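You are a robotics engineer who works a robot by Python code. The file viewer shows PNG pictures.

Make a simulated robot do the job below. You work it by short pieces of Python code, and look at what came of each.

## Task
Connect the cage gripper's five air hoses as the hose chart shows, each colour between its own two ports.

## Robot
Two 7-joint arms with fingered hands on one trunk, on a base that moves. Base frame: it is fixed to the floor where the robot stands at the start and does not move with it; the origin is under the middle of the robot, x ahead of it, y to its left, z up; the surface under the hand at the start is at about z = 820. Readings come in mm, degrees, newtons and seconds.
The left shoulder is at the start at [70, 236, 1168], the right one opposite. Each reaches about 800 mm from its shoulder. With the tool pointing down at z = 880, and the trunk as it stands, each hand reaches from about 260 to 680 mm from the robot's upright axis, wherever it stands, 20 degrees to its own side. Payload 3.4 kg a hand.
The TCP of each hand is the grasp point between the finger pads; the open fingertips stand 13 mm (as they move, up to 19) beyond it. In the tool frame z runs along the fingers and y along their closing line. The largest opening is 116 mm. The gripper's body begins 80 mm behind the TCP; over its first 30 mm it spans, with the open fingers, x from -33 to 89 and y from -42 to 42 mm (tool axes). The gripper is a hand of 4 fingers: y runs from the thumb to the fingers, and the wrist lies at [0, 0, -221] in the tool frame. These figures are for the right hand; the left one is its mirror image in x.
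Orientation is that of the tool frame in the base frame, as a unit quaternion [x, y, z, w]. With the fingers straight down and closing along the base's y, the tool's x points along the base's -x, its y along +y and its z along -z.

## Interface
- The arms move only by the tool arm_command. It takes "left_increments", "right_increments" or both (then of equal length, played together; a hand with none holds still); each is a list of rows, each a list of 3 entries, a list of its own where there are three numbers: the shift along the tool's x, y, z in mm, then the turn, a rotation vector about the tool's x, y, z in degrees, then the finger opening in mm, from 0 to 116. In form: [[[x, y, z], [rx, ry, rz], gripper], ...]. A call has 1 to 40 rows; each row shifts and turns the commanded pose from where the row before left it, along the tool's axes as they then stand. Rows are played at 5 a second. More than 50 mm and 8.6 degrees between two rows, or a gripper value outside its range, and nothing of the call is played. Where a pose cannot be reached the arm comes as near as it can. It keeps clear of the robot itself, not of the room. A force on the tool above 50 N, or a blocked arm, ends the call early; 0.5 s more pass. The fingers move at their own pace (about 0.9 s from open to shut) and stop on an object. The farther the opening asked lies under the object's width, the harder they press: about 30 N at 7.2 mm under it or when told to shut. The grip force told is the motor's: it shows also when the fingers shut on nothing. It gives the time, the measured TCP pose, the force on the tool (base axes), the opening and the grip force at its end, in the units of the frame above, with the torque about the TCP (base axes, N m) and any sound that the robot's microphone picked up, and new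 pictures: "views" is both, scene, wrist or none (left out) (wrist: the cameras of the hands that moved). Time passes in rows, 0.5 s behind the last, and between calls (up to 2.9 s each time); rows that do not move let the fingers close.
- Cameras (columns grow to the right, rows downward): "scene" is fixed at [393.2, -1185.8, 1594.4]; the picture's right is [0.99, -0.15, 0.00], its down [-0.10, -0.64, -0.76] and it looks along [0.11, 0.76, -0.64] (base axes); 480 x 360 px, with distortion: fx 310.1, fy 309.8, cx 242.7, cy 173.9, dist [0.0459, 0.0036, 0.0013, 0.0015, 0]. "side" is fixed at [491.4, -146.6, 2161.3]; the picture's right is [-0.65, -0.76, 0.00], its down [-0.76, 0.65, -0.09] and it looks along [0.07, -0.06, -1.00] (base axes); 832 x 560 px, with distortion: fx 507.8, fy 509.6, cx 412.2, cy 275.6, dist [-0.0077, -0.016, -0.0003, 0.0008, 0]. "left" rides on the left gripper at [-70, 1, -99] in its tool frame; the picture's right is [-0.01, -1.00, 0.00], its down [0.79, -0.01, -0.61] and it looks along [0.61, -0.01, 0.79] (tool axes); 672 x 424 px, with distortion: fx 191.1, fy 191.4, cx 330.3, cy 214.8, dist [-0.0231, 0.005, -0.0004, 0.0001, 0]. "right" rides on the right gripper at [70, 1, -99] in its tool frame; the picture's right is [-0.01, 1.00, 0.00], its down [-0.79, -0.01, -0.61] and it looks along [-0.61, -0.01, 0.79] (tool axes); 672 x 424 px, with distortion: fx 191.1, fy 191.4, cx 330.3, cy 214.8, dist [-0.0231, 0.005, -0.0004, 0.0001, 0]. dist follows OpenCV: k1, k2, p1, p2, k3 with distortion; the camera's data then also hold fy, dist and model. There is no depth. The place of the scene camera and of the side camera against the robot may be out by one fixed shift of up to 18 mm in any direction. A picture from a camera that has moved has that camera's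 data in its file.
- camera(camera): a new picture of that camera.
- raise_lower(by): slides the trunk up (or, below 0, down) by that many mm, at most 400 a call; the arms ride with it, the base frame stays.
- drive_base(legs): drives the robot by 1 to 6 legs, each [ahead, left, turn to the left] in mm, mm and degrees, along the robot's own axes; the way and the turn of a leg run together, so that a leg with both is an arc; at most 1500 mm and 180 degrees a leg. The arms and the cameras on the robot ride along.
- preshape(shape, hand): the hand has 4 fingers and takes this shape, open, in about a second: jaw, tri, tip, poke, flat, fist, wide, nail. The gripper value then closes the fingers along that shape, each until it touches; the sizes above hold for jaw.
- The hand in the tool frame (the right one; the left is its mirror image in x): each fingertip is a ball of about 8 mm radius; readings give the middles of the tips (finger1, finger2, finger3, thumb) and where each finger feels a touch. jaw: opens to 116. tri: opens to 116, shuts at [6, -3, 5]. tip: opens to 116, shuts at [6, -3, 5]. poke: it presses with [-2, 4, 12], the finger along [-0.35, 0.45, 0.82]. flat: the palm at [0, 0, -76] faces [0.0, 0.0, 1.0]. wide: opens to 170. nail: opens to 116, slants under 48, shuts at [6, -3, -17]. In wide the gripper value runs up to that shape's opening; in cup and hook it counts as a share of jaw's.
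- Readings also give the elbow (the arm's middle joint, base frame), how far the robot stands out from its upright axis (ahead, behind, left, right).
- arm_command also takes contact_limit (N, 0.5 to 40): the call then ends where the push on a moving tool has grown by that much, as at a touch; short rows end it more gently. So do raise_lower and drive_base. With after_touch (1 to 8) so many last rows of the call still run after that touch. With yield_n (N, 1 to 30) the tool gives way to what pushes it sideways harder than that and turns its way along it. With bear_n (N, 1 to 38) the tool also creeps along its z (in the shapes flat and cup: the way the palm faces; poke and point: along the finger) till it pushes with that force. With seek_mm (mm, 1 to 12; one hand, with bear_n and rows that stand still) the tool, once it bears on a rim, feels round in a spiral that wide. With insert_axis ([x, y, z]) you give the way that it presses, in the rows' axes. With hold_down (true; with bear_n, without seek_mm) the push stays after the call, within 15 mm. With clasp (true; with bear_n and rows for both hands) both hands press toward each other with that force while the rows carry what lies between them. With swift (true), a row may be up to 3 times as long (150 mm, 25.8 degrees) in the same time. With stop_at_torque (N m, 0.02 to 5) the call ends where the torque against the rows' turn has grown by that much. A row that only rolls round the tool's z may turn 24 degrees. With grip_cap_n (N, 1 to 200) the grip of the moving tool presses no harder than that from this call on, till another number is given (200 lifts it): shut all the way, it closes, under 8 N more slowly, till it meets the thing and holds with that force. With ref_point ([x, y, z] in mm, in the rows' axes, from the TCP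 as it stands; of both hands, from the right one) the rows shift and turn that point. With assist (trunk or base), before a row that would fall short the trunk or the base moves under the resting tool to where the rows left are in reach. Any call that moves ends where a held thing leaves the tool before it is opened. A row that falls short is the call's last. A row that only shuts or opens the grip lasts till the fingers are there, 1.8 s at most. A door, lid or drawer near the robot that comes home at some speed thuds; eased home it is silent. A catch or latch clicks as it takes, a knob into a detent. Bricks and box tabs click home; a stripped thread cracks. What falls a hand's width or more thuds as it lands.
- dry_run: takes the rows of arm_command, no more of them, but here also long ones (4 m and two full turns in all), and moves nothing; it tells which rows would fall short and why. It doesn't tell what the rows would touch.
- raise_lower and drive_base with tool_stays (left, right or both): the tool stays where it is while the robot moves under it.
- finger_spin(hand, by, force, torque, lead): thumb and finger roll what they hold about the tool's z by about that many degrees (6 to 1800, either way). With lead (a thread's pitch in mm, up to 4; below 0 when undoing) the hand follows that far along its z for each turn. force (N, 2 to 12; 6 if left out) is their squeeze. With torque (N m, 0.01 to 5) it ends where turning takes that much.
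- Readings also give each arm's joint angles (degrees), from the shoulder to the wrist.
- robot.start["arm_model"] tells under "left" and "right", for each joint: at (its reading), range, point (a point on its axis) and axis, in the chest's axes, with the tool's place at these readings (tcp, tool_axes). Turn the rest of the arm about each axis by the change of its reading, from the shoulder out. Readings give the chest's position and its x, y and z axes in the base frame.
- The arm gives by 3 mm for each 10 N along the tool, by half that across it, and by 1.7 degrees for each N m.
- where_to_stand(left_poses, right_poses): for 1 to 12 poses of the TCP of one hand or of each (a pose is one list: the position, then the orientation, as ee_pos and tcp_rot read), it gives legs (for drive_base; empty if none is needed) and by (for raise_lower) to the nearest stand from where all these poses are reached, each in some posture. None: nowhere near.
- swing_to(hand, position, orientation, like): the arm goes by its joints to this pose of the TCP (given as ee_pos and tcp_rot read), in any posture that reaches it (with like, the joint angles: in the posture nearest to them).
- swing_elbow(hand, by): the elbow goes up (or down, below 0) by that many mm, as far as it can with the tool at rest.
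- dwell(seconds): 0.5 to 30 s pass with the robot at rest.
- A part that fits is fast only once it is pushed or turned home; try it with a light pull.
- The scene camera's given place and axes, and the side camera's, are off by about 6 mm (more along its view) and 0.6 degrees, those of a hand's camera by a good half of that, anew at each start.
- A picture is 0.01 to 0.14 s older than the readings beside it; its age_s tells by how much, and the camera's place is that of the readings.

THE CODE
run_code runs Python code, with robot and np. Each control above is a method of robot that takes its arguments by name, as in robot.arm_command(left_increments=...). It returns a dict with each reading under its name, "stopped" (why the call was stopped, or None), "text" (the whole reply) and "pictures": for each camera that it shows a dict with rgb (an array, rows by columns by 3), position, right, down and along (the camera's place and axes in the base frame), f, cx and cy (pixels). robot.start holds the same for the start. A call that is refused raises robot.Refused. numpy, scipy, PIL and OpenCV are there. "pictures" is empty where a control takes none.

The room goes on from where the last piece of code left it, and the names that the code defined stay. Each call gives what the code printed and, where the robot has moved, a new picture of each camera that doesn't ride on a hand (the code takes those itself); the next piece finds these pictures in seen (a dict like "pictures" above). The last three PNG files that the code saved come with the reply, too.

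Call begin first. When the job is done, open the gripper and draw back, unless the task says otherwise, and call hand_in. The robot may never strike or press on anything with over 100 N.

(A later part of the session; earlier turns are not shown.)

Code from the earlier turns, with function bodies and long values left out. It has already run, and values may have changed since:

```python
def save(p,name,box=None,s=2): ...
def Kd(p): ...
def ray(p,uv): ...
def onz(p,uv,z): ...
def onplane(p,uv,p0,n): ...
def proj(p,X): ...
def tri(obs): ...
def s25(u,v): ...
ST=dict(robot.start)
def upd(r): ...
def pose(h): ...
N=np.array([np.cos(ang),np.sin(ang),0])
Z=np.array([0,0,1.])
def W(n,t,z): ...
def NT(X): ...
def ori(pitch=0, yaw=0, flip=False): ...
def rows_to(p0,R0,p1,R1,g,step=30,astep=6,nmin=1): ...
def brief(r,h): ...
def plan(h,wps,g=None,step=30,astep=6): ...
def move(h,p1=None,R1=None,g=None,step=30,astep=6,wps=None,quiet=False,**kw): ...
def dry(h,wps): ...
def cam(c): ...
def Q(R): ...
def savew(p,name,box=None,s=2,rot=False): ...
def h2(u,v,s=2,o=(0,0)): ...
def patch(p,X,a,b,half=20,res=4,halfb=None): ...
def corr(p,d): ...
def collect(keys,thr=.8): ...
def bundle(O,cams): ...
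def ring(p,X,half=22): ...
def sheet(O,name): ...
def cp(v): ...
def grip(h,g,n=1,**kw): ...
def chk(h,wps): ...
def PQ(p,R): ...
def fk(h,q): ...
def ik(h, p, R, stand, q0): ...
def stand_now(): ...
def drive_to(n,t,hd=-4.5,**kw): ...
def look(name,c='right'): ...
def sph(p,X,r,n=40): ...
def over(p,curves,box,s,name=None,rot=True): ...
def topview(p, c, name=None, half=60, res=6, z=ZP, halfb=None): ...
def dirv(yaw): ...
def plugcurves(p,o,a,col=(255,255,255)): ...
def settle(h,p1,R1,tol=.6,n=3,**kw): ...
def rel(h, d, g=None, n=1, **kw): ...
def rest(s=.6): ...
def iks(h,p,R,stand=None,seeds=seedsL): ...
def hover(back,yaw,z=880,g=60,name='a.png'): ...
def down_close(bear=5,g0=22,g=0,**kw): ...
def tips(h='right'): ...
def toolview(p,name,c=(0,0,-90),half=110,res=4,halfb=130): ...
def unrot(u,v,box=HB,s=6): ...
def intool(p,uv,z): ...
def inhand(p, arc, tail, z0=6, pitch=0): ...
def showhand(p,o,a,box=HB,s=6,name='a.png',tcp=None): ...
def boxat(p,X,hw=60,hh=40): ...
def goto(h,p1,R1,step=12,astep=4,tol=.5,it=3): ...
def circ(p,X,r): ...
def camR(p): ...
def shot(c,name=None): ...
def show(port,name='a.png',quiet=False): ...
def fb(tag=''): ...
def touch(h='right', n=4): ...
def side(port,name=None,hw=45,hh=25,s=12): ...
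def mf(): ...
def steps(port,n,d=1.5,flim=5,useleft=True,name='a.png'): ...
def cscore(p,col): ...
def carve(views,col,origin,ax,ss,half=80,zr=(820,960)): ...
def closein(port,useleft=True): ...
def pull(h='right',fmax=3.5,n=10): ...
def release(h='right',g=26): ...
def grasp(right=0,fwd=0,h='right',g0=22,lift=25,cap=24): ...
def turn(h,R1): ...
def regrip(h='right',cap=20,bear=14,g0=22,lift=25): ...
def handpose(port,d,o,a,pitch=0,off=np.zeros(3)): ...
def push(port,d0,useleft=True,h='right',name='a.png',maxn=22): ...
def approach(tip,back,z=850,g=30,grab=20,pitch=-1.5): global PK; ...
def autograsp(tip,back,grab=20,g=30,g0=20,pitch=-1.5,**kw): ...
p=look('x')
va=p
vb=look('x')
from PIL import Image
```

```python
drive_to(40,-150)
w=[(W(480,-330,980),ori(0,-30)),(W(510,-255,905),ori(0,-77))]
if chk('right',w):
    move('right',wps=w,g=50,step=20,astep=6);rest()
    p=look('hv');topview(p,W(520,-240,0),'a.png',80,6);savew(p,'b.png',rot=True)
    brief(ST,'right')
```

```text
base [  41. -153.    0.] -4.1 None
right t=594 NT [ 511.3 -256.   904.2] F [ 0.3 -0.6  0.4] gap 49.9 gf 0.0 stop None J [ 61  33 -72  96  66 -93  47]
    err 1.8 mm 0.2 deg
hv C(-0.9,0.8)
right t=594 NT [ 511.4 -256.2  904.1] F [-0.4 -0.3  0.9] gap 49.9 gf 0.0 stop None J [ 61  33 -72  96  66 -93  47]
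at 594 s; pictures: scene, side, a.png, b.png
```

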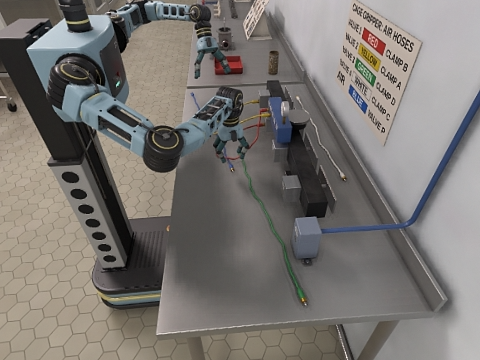

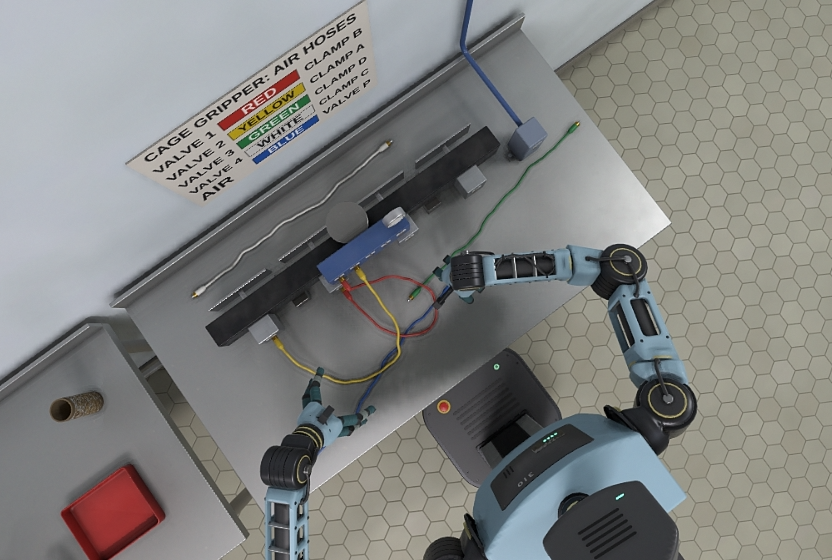

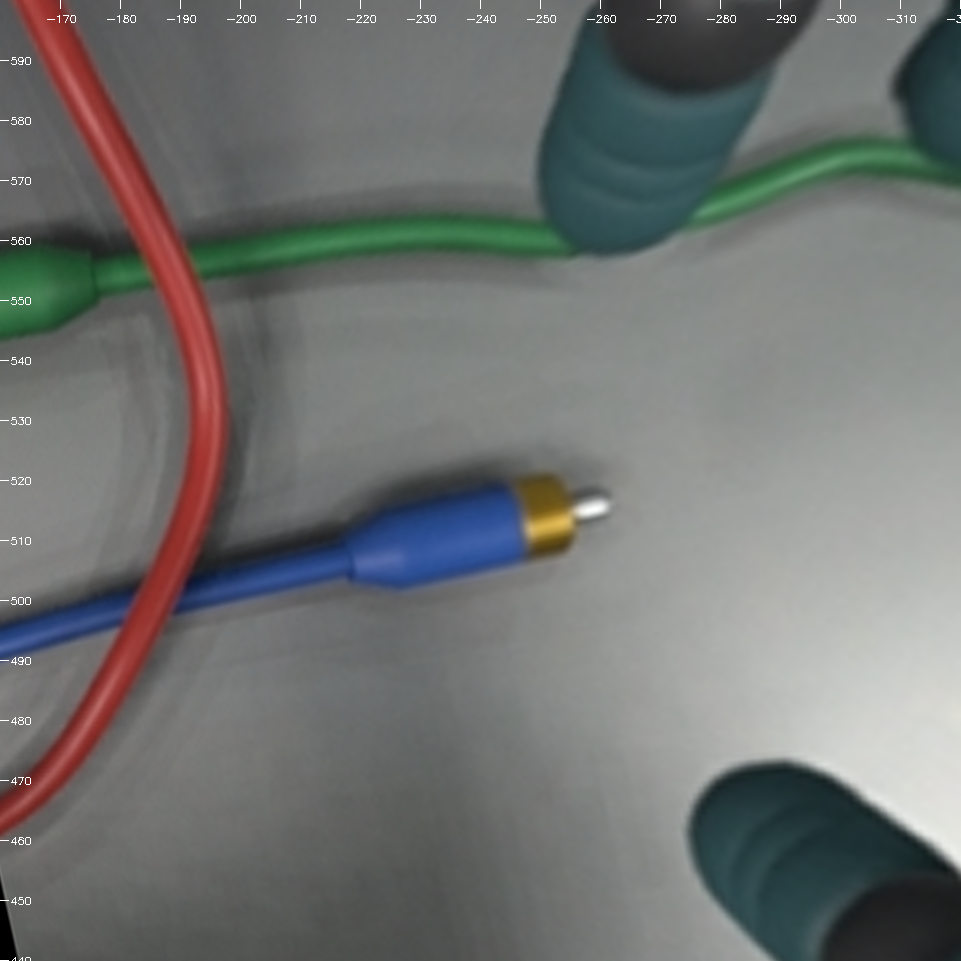

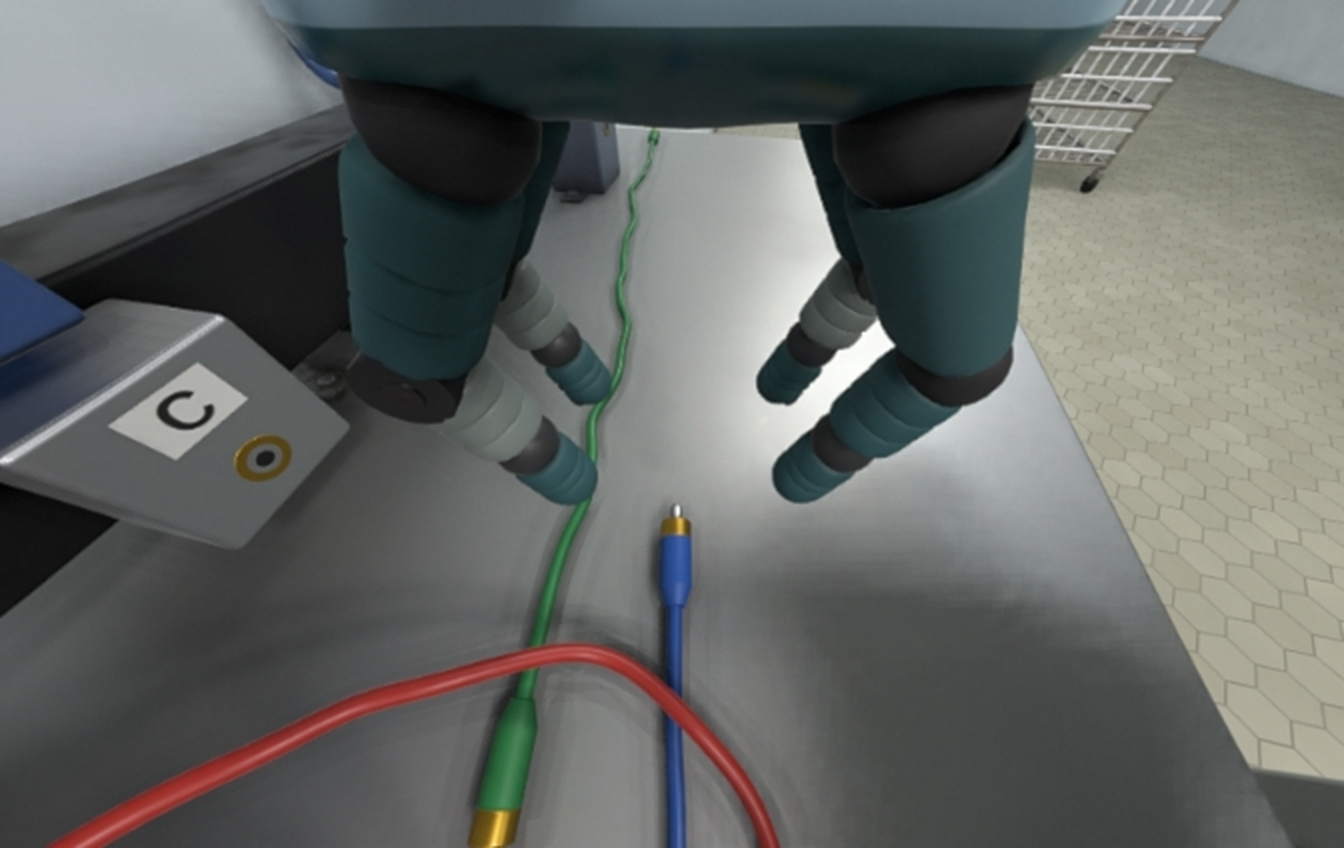

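```python
p=autograsp((515.8,-261.7),(506,-218),grab=-19,pitch=0.5,lift=8)
savew(p,'a.png',rot=True)
```

```text
yaw -77.4 len 44.8
g2 C(-1.3,1.2)
offset [-1.6  0.6  0. ]
right t=602 NT [ 511.9 -253.2  833.9] F [-0.7 -2.4 13.9] gap 20.4 gf 0.1 stop None J [ 56  30 -77  88  61 -84  44]
   > right_touch: [[19.5, 18.3, 14.0], -, [-17.1, -19.8, 14.1], [20.9, -19.5, 14.1]]
   tips [[19.3, 12.2, 4.1], [-19.7, 6.2, 3.0], [-18.5, -5.6, 3.6], [17.6, -13.4, 4.0]] touch ['right_touch: [[19.0, 8.6, 8.7], -, -, [19.3, -10.9, 9.1]]']
right t=605 NT [ 511.7 -251.5  833. ] F [-1.8 -1.3 13.5] gap 9.2 gf 20.1 stop None J [ 56  30 -77  88  61 -84  44]
   > right_touch: [[19.3, 7.6, 5.2], -, -, [19.2, -7.4, 5.7]]
z0 at front tips 4.8 pitch 0.1
  touch [[18.6, 7.4, 5.0], [nan, nan, nan], [nan, nan, nan], [18.0, -7.1, 4.0]] tips [[18.1, 11.0, 4.1], [-19.6, 5.4, 3.1], [-18.6, -4.9, 3.2], [17.6, -12.0, 2.5]] gap 8.2 20.6
g5
at 608 s; pictures: scene, side, b.png, a.png
```

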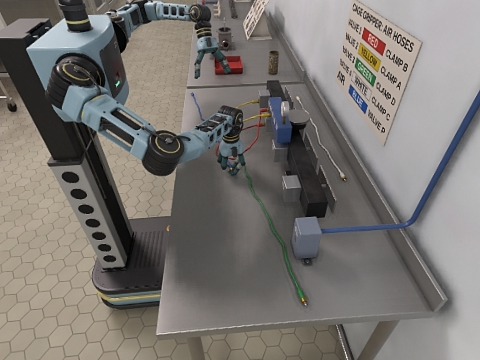

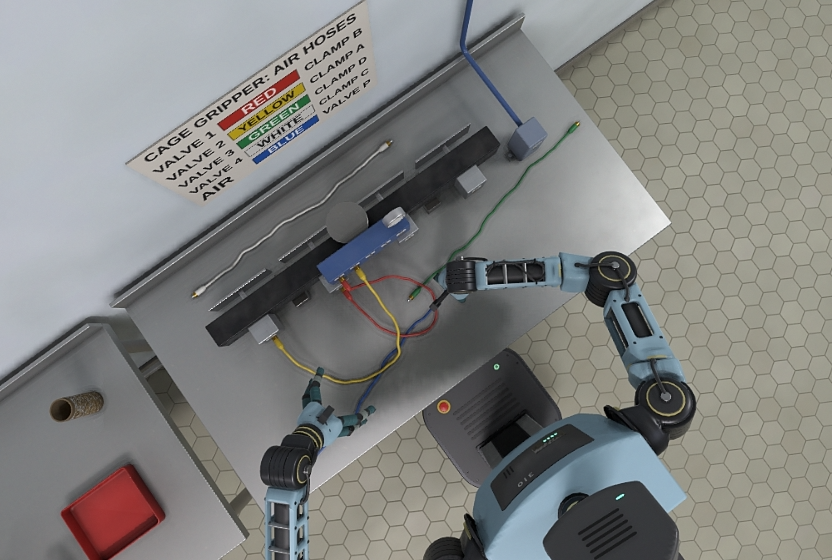

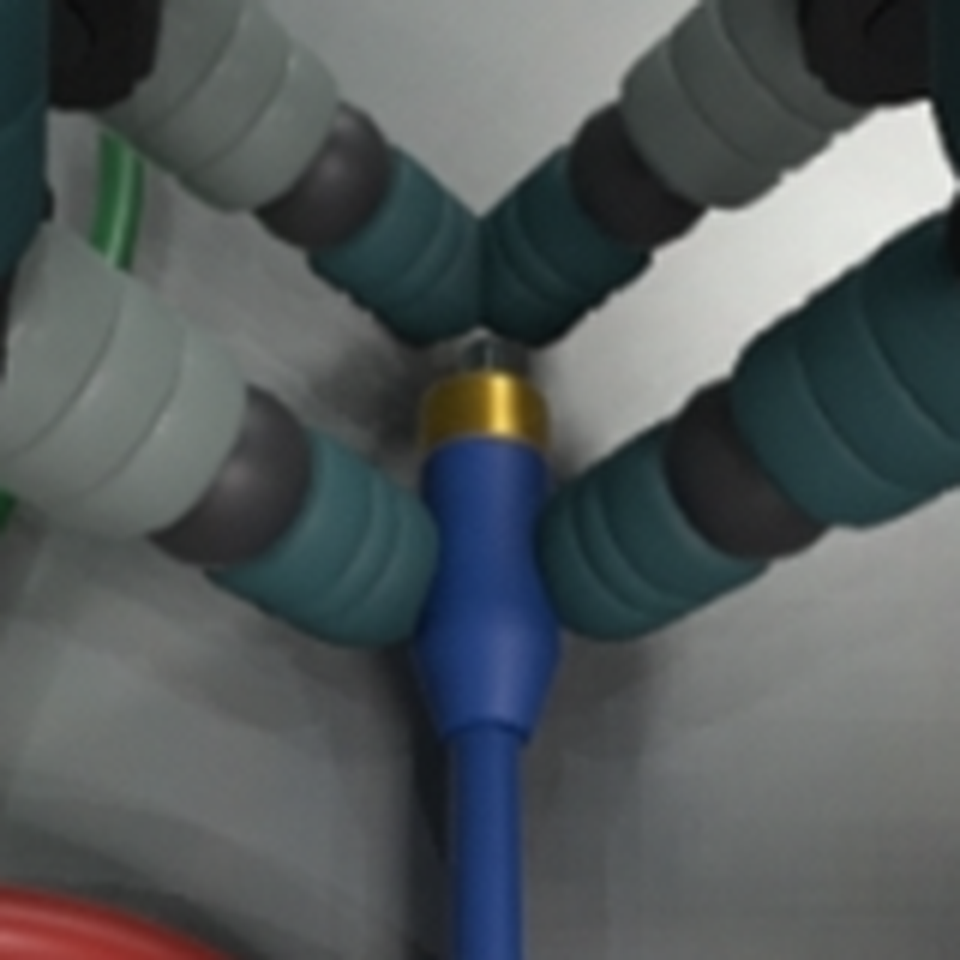

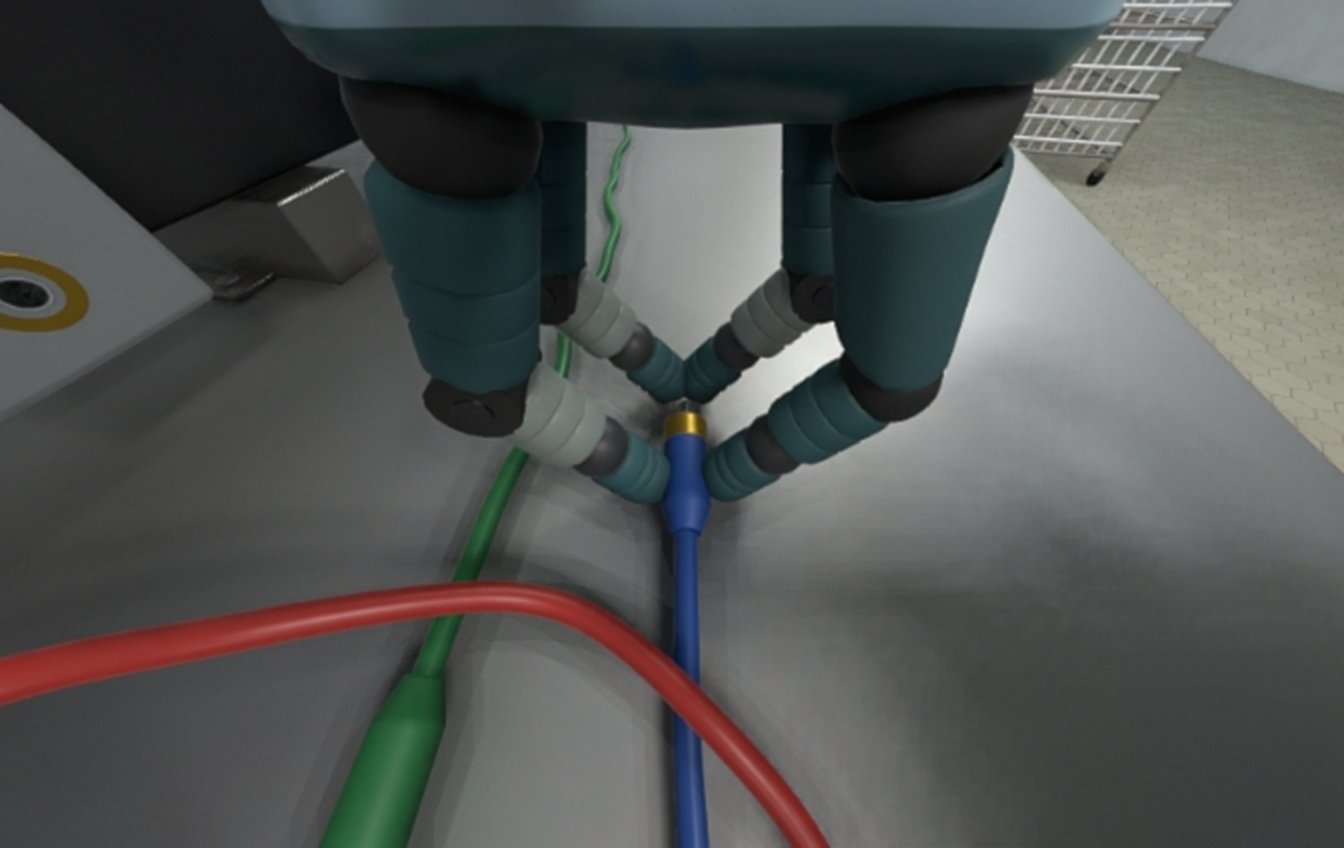

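```python
w=[(W(470,-295,842),ori(0,-85)),(W(410,-350,842),ori(0,-92)),(W(395,-450,842),ori(0,-92))]
if chk('right',w):
    move('right',wps=w,step=12,astep=4,contact_limit=5);touch()
    p=look('hv');savew(p,'a.png',rot=True)
w=[(W(380,330,1080),ori(30,-40,True))]
if chk('left',w): move('left',wps=w)
```

```text
right t=618 NT [ 393.8 -452.   841.9] F [-0.6 -0.4  0.4] gap 7.6 gf 20.0 stop None J [ 41  77 -70 121  65 -72  50]
   > right_touch: [[19.3, 6.2, 4.6], -, -, [18.3, -6.6, 5.2]]
    err 2.3 mm 0.3 deg
  touch [[19.1, 6.1, 5.0], [nan, nan, nan], [nan, nan, nan], [18.3, -6.9, 5.1]] tips [[18.1, 11.0, 4.1], [-19.6, 5.4, 3.1], [-18.6, -4.9, 3.2], [18.2, -12.2, 5.1]] gap 7.6 19.9
hv AIR(1.1,-0.8)
left t=622 NT [ 379.7  329.4 1080. ] F [ 0.8 -0.7  0.1] gap 115.1 gf 0.0 stop None J [ 87 118 -80 113 -64  75  42]
   > right_touch: [[18.9, 6.4, 4.7], -, -, [18.2, -7.1, 5.4]]
    err 0.7 mm 0.2 deg
at 622 s; pictures: scene, side, a.png
```

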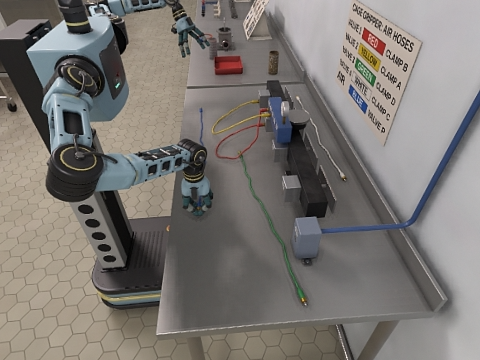

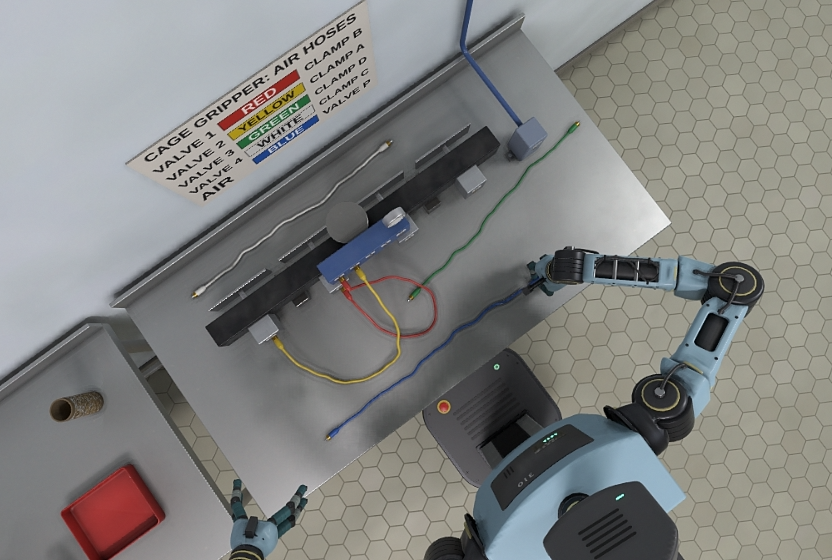

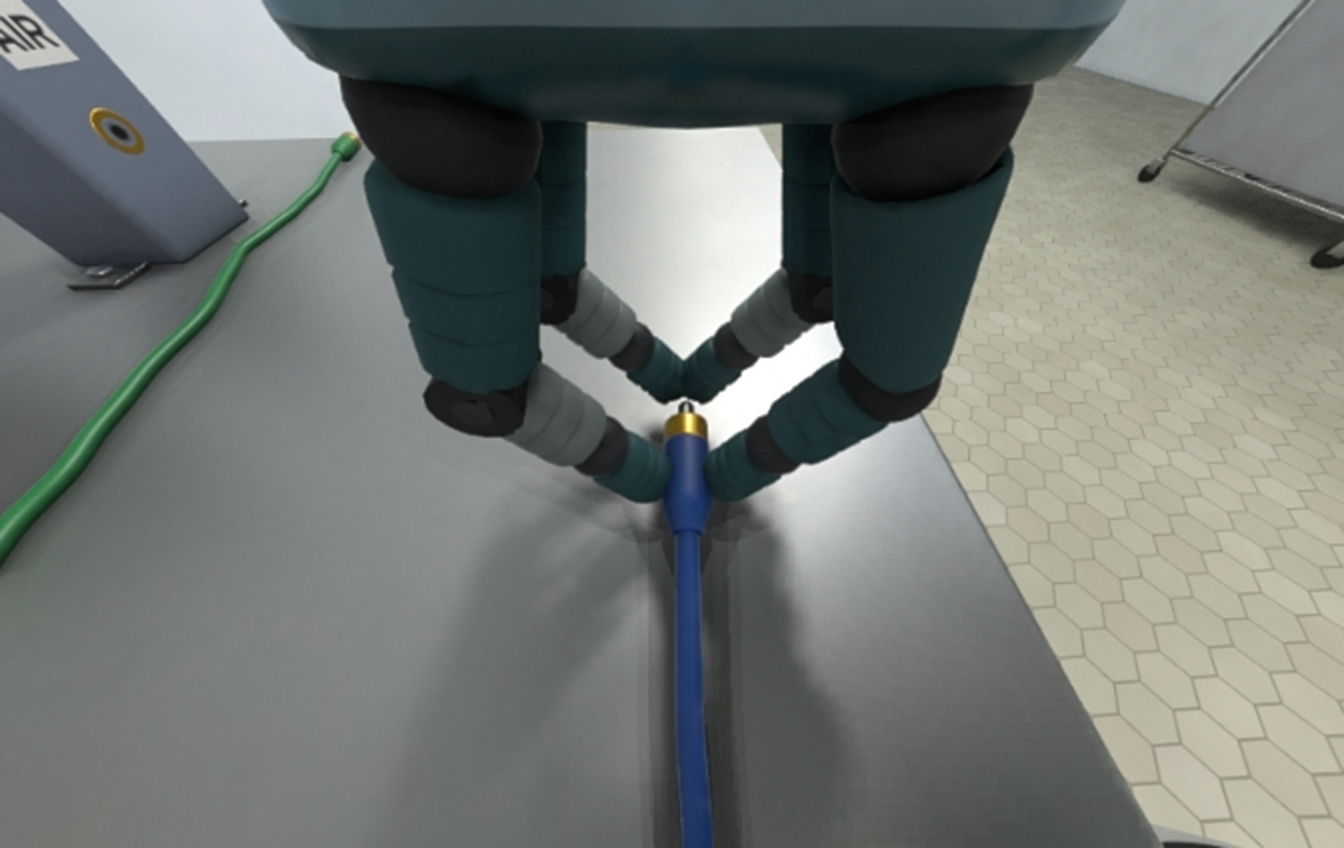

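```python
w=[(W(385,-550,842),ori(0,-91)),(W(388,-660,842),ori(0,-90))]
if chk('right',w):
    move('right',wps=w,step=14,astep=4,contact_limit=5)
    r=rel('right',-Z*6,n=3,contact_limit=4);brief(r,'right')
    grip('right',30,4);rel('right',Z*60,n=4)
    p=look('hv');savew(p,'a.png',rot=True)
    w=[(W(470,-480,930),ori(0,-85)),(W(568,-285,900),ori(0,-82))]
    if chk('right',w): move('right',wps=w,g=40,step=25);rest();p=look('hv');topview(p,W(565,-260,0),'b.png',90,5,z=824.5)
```

```text
right t=632 NT [ 390.1 -657.8  841.1] F [ 0.5 -0.8  0.3] gap 7.6 gf 19.6 stop None J [ 40  93 -72  98  88 -58   6]
   > right_touch: [[19.2, 5.8, 5.2], -, -, [18.0, -6.6, 5.4]]
    err 3.2 mm 0.3 deg
right t=633 NT [ 389.3 -658.   835.3] F [ 0.1  0.3 -0.6] gap 7.6 gf 20.4 stop None J [ 40  93 -73  97  88 -57   6]
   > right_touch: [[18.4, 6.2, 5.1], -, -, [18.2, -6.8, 5.1]]
hv 
right t=641 NT [ 567.9 -285.1  900.9] F [-0.8  0.1  0. ] gap 41.0 gf 0.1 stop None J [ 63  30 -69  81  66 -92  40]
    err 0.9 mm 0.2 deg
hv D(2.3,0.6) C(-0.6,1.2)
at 642 s; pictures: scene, side, a.png, b.png
```

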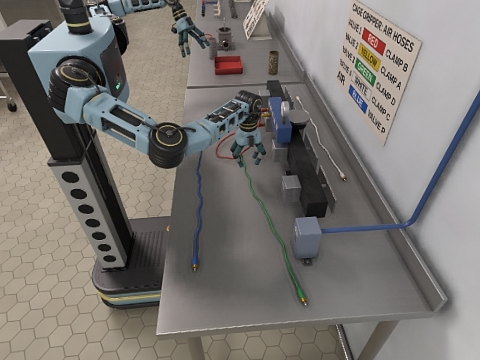

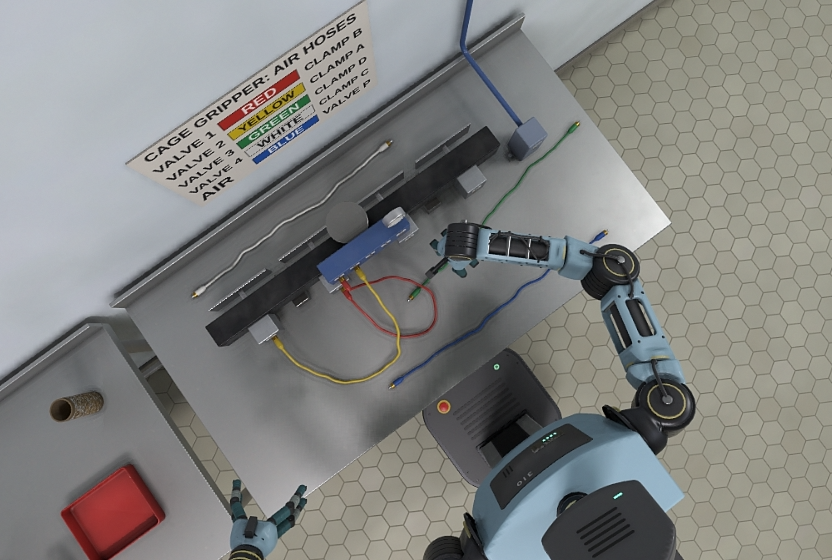

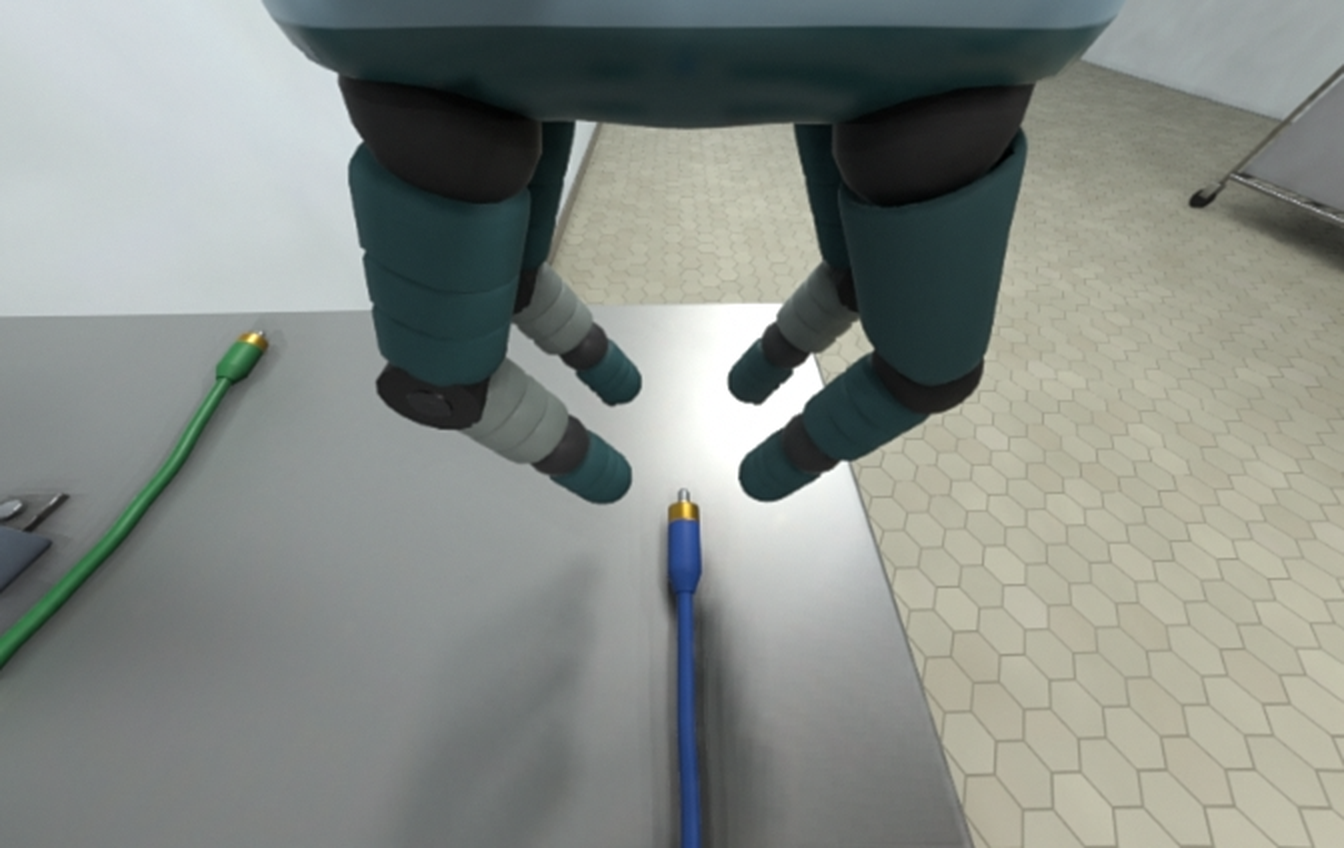

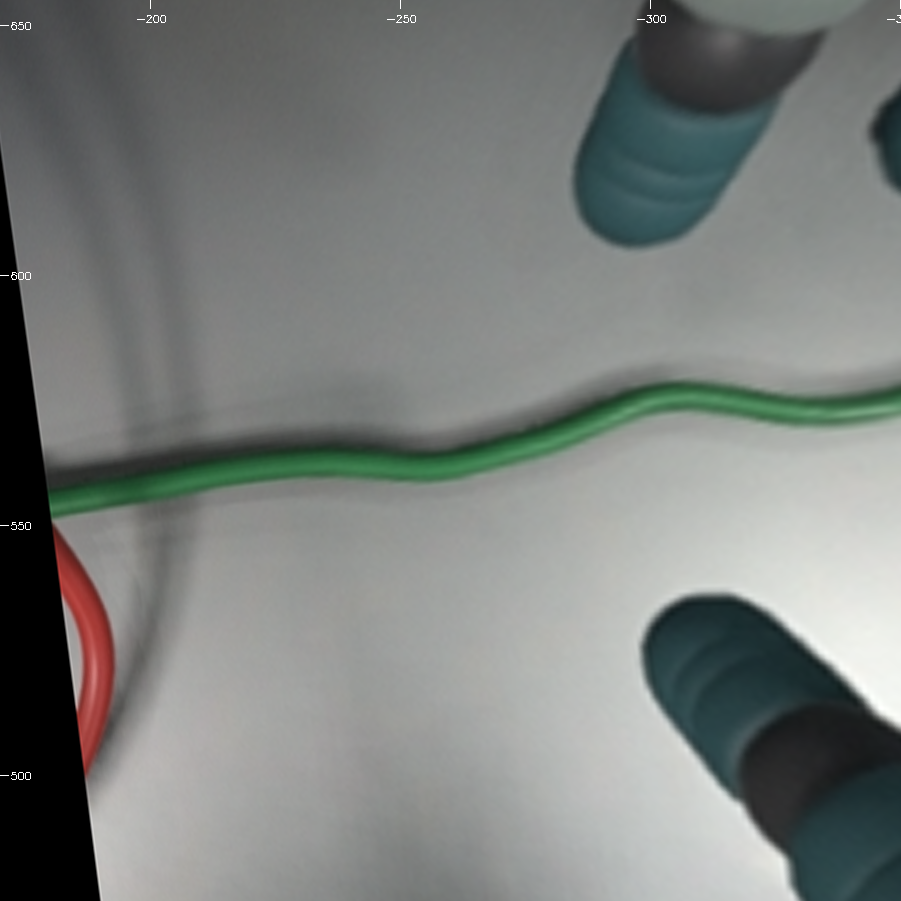

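```python
move('right',W(566.5,-272,850),ori(0,-77),g=26,step=15,quiet=True);rest()
r=rel('right',-Z*14,n=5,contact_limit=4);brief(r,'right')
r=grip('right',22,6,bear_n=8);brief(r,'right')
r=grip('right',0,8,bear_n=8,grip_cap_n=12);brief(r,'right')
rel('right',Z*6,n=2);touch()
p=look('hv');savew(p,'a.png',rot=True)
w=[(W(565,-305,839),ori(0,-82)),(W(545,-360,839),ori(0,-98))]
move('right',wps=w,step=8,astep=3,contact_limit=5);touch()
p=look('hv');savew(p,'b.png',rot=True)
```

```text
right t=645 NT [ 566.  -270.8  836.9] F [0.2 0.1 0.4] gap 26.7 gf 0.1 stop None J [ 59  25 -73  74  63 -84  33]
right t=647 NT [ 567.4 -270.1  834.5] F [ 1.4 -0.4 11.2] gap 21.6 gf 0.0 stop None J [ 59  25 -73  73  62 -84  33]
   > right_touch: [-, [-19.1, 21.9, 13.4], [-20.1, -21.2, 14.4], [16.1, -20.9, 14.6]]
right t=649 NT [ 565.9 -271.2  834.5] F [-0.1  0.8  5.7] gap 0.2 gf 12.1 stop None J [ 59  25 -73  73  63 -84  33]
  touch [[nan, nan, nan], [nan, nan, nan], [nan, nan, nan], [nan, nan, nan]] tips [[19.2, 5.0, 6.2], [-19.1, 8.2, 5.6], [-19.5, -6.6, 6.0], [18.0, -5.3, 5.7]] gap 0.2 11.9
hv C(0.2,1.9)
right t=656 NT [ 544.5 -360.7  839.1] F [0.1 0.6 1. ] gap 0.2 gf 12.3 stop None J [ 53  41 -68  85  63 -85  49]
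    err 0.8 mm 0.5 deg
  touch [[nan, nan, nan], [nan, nan, nan], [nan, nan, nan], [nan, nan, nan]] tips [[19.2, 5.0, 6.2], [-19.1, 8.2, 5.6], [-19.5, -6.6, 6.0], [18.0, -5.3, 5.7]] gap 0.2 11.7
hv D(1.5,1.5)
at 659 s; pictures: scene, side, a.png, b.png
```

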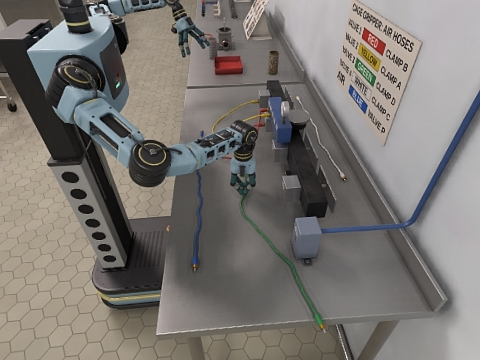

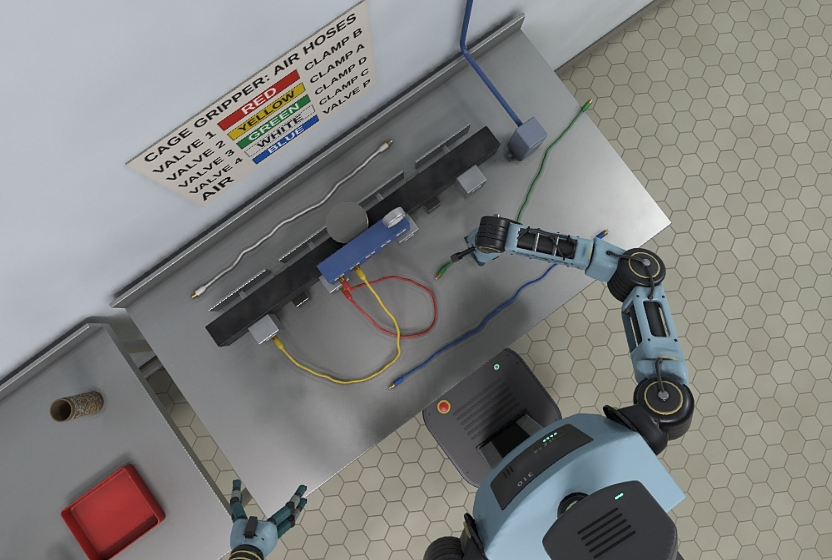

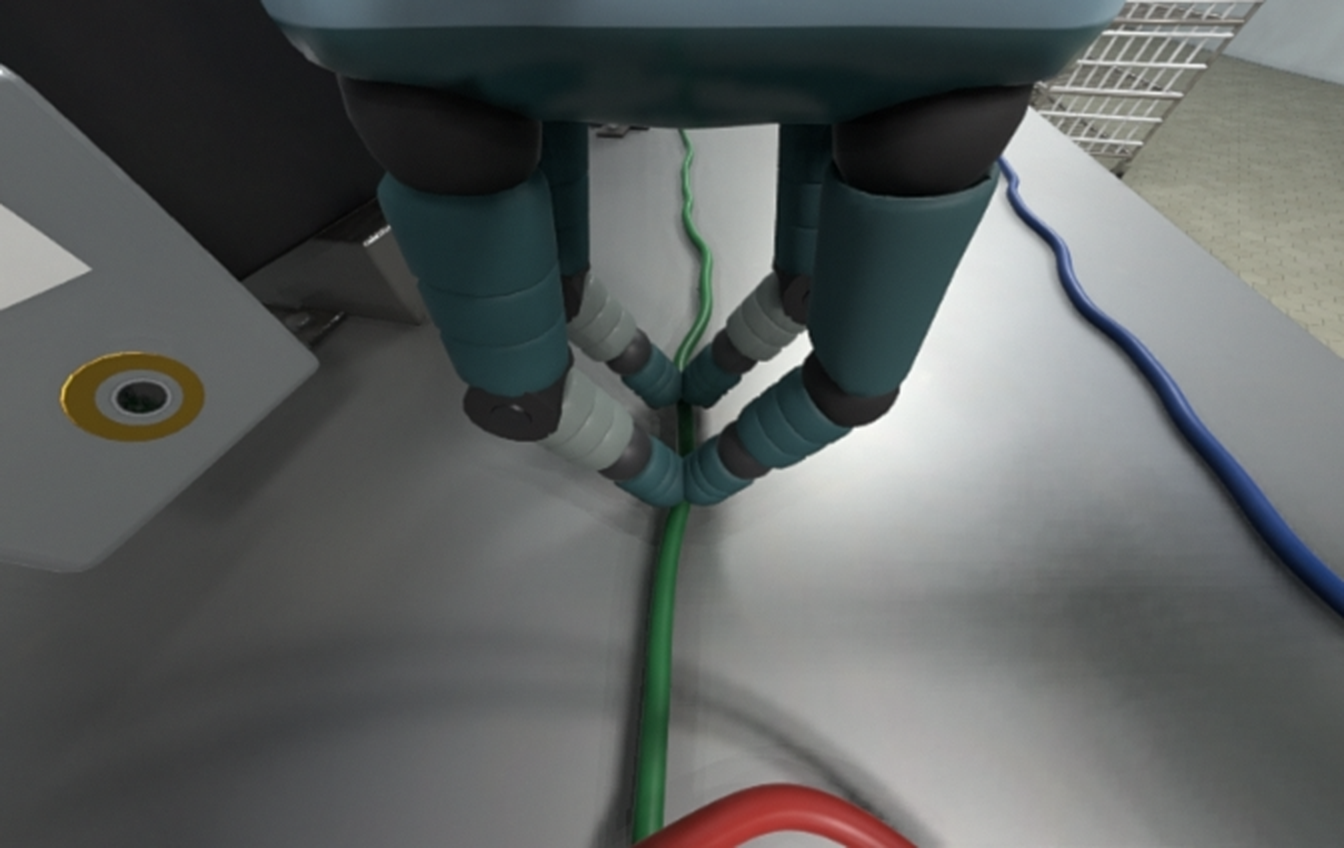

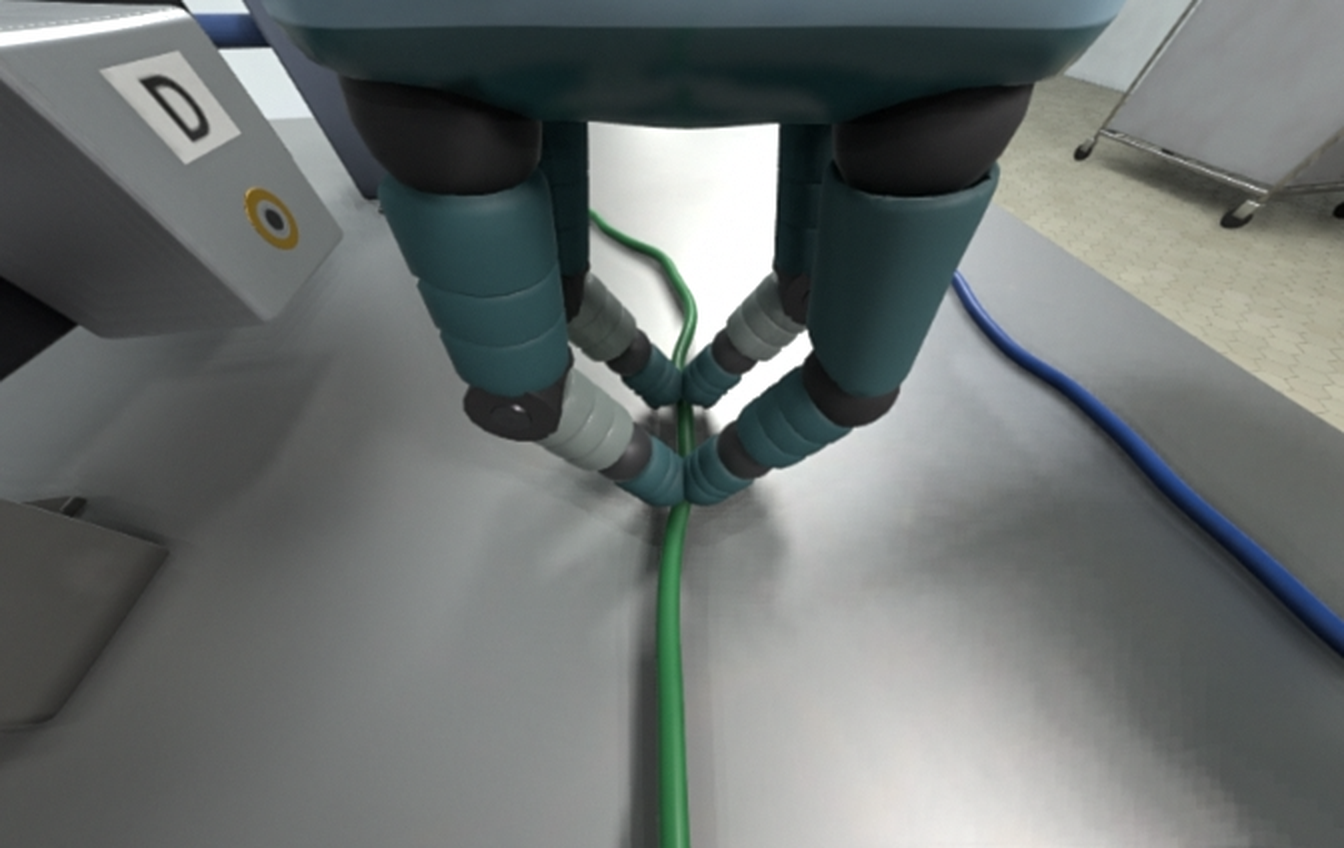

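```python
rel('right',-Z*3,n=2,contact_limit=4);grip('right',30,4);rel('right',Z*60,n=4)
move('right',W(480,-380,980),ori(0,-40),g=60,quiet=True)
drive_to(85,-45)
w=[(W(520,-280,980),ori(0,30)),(W(545,-265,930),ori(0,88)),(W(545,-262,892),ori(0,88))]
if chk('right',w):
    move('right',wps=w,step=25);rest();p=look('hv');topview(p,W(548,-250,0),'a.png',60,7);savew(p,'b.png',rot=True)
```

```text
base [ 78.  -44.1   0. ] -4.1 None
right t=672 NT [ 544.6 -262.9  891.9] F [ 0.3 -0.4  0.5] gap 59.7 gf 0.0 stop None J [  60   52  -73  102   71  -87 -129]
    err 1.0 mm 0.3 deg
hv P(1.5,-0.1)
at 673 s; pictures: scene, side, a.png, b.png
```

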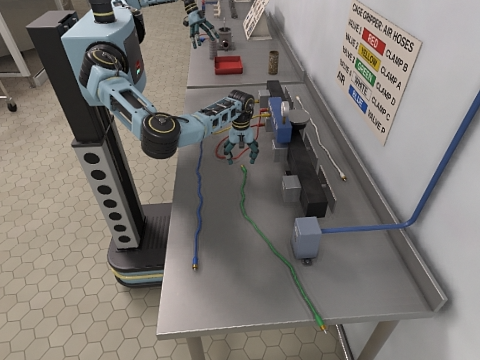

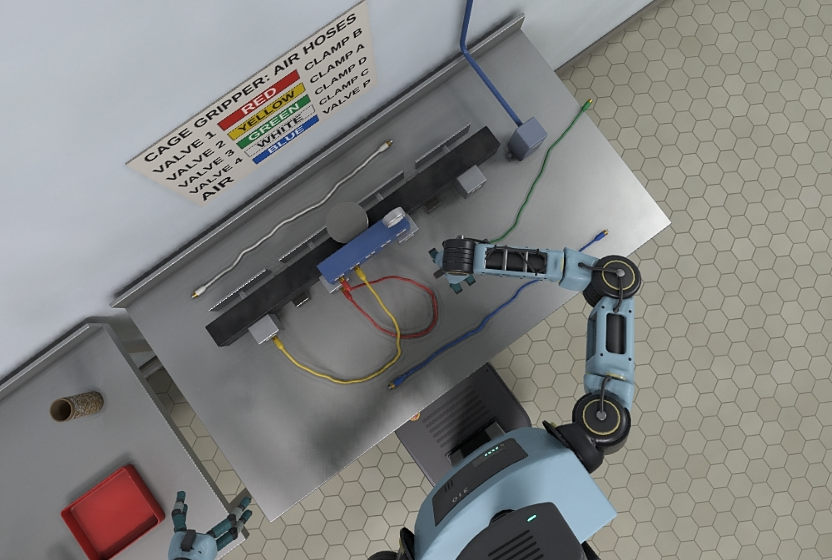

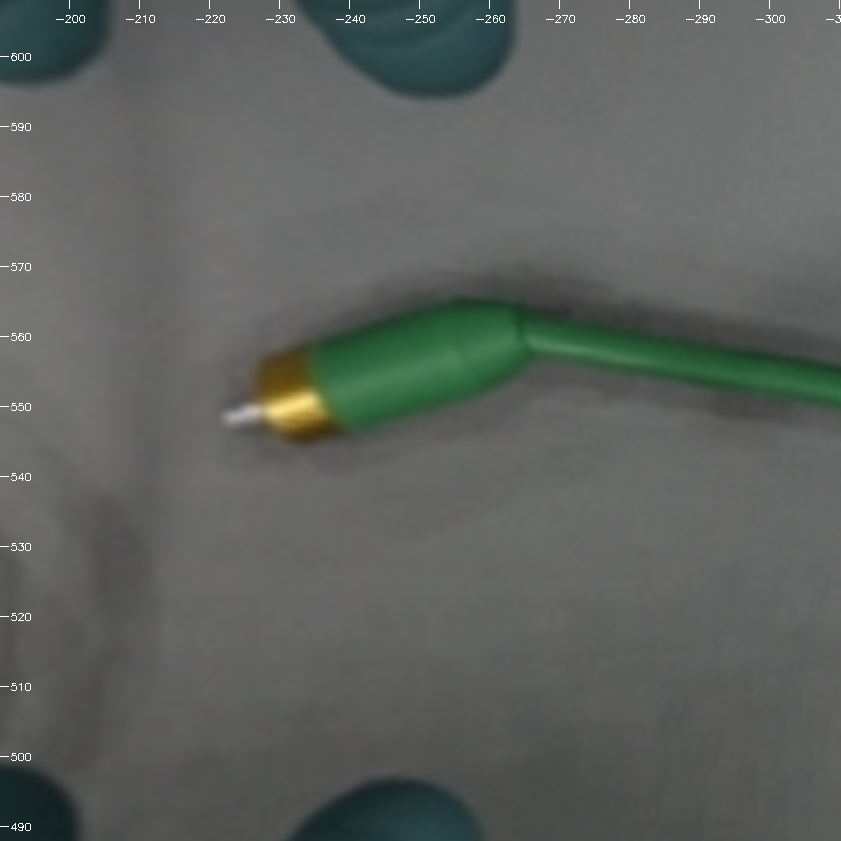

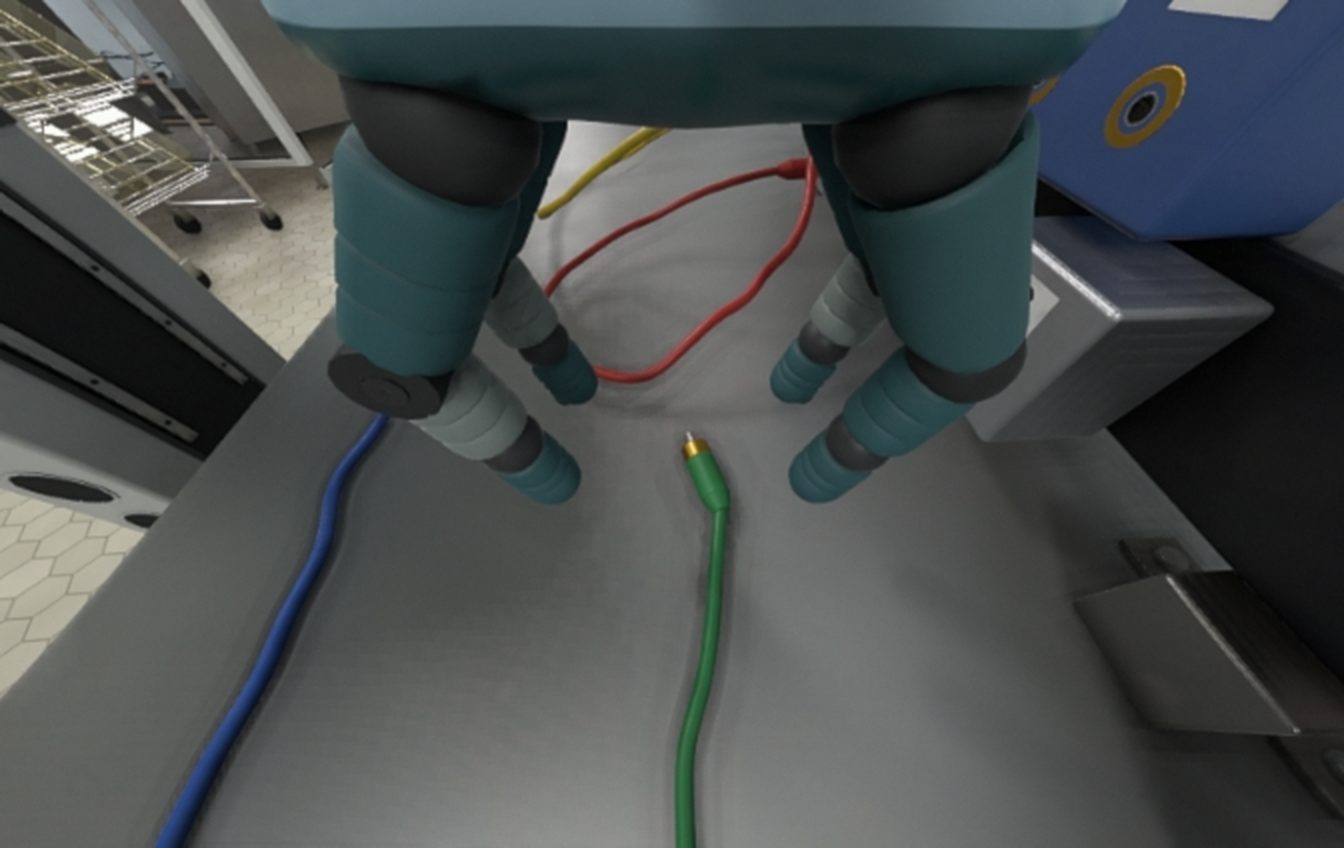

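```python
p=approach((548.3,-222),(560.5,-265),g=34,grab=18);brief(ST,'right')
```

```text
yaw 105.8 len 44.7
g2 C(0.6,-0.3)
right t=675 NT [ 561.2 -266.   849.7] F [ 0.4 -0.1  0.1] gap 34.9 gf 0.2 stop None J [  59   48  -77   95   67  -82 -149]
at 675 s; pictures: scene, side, a.png
```

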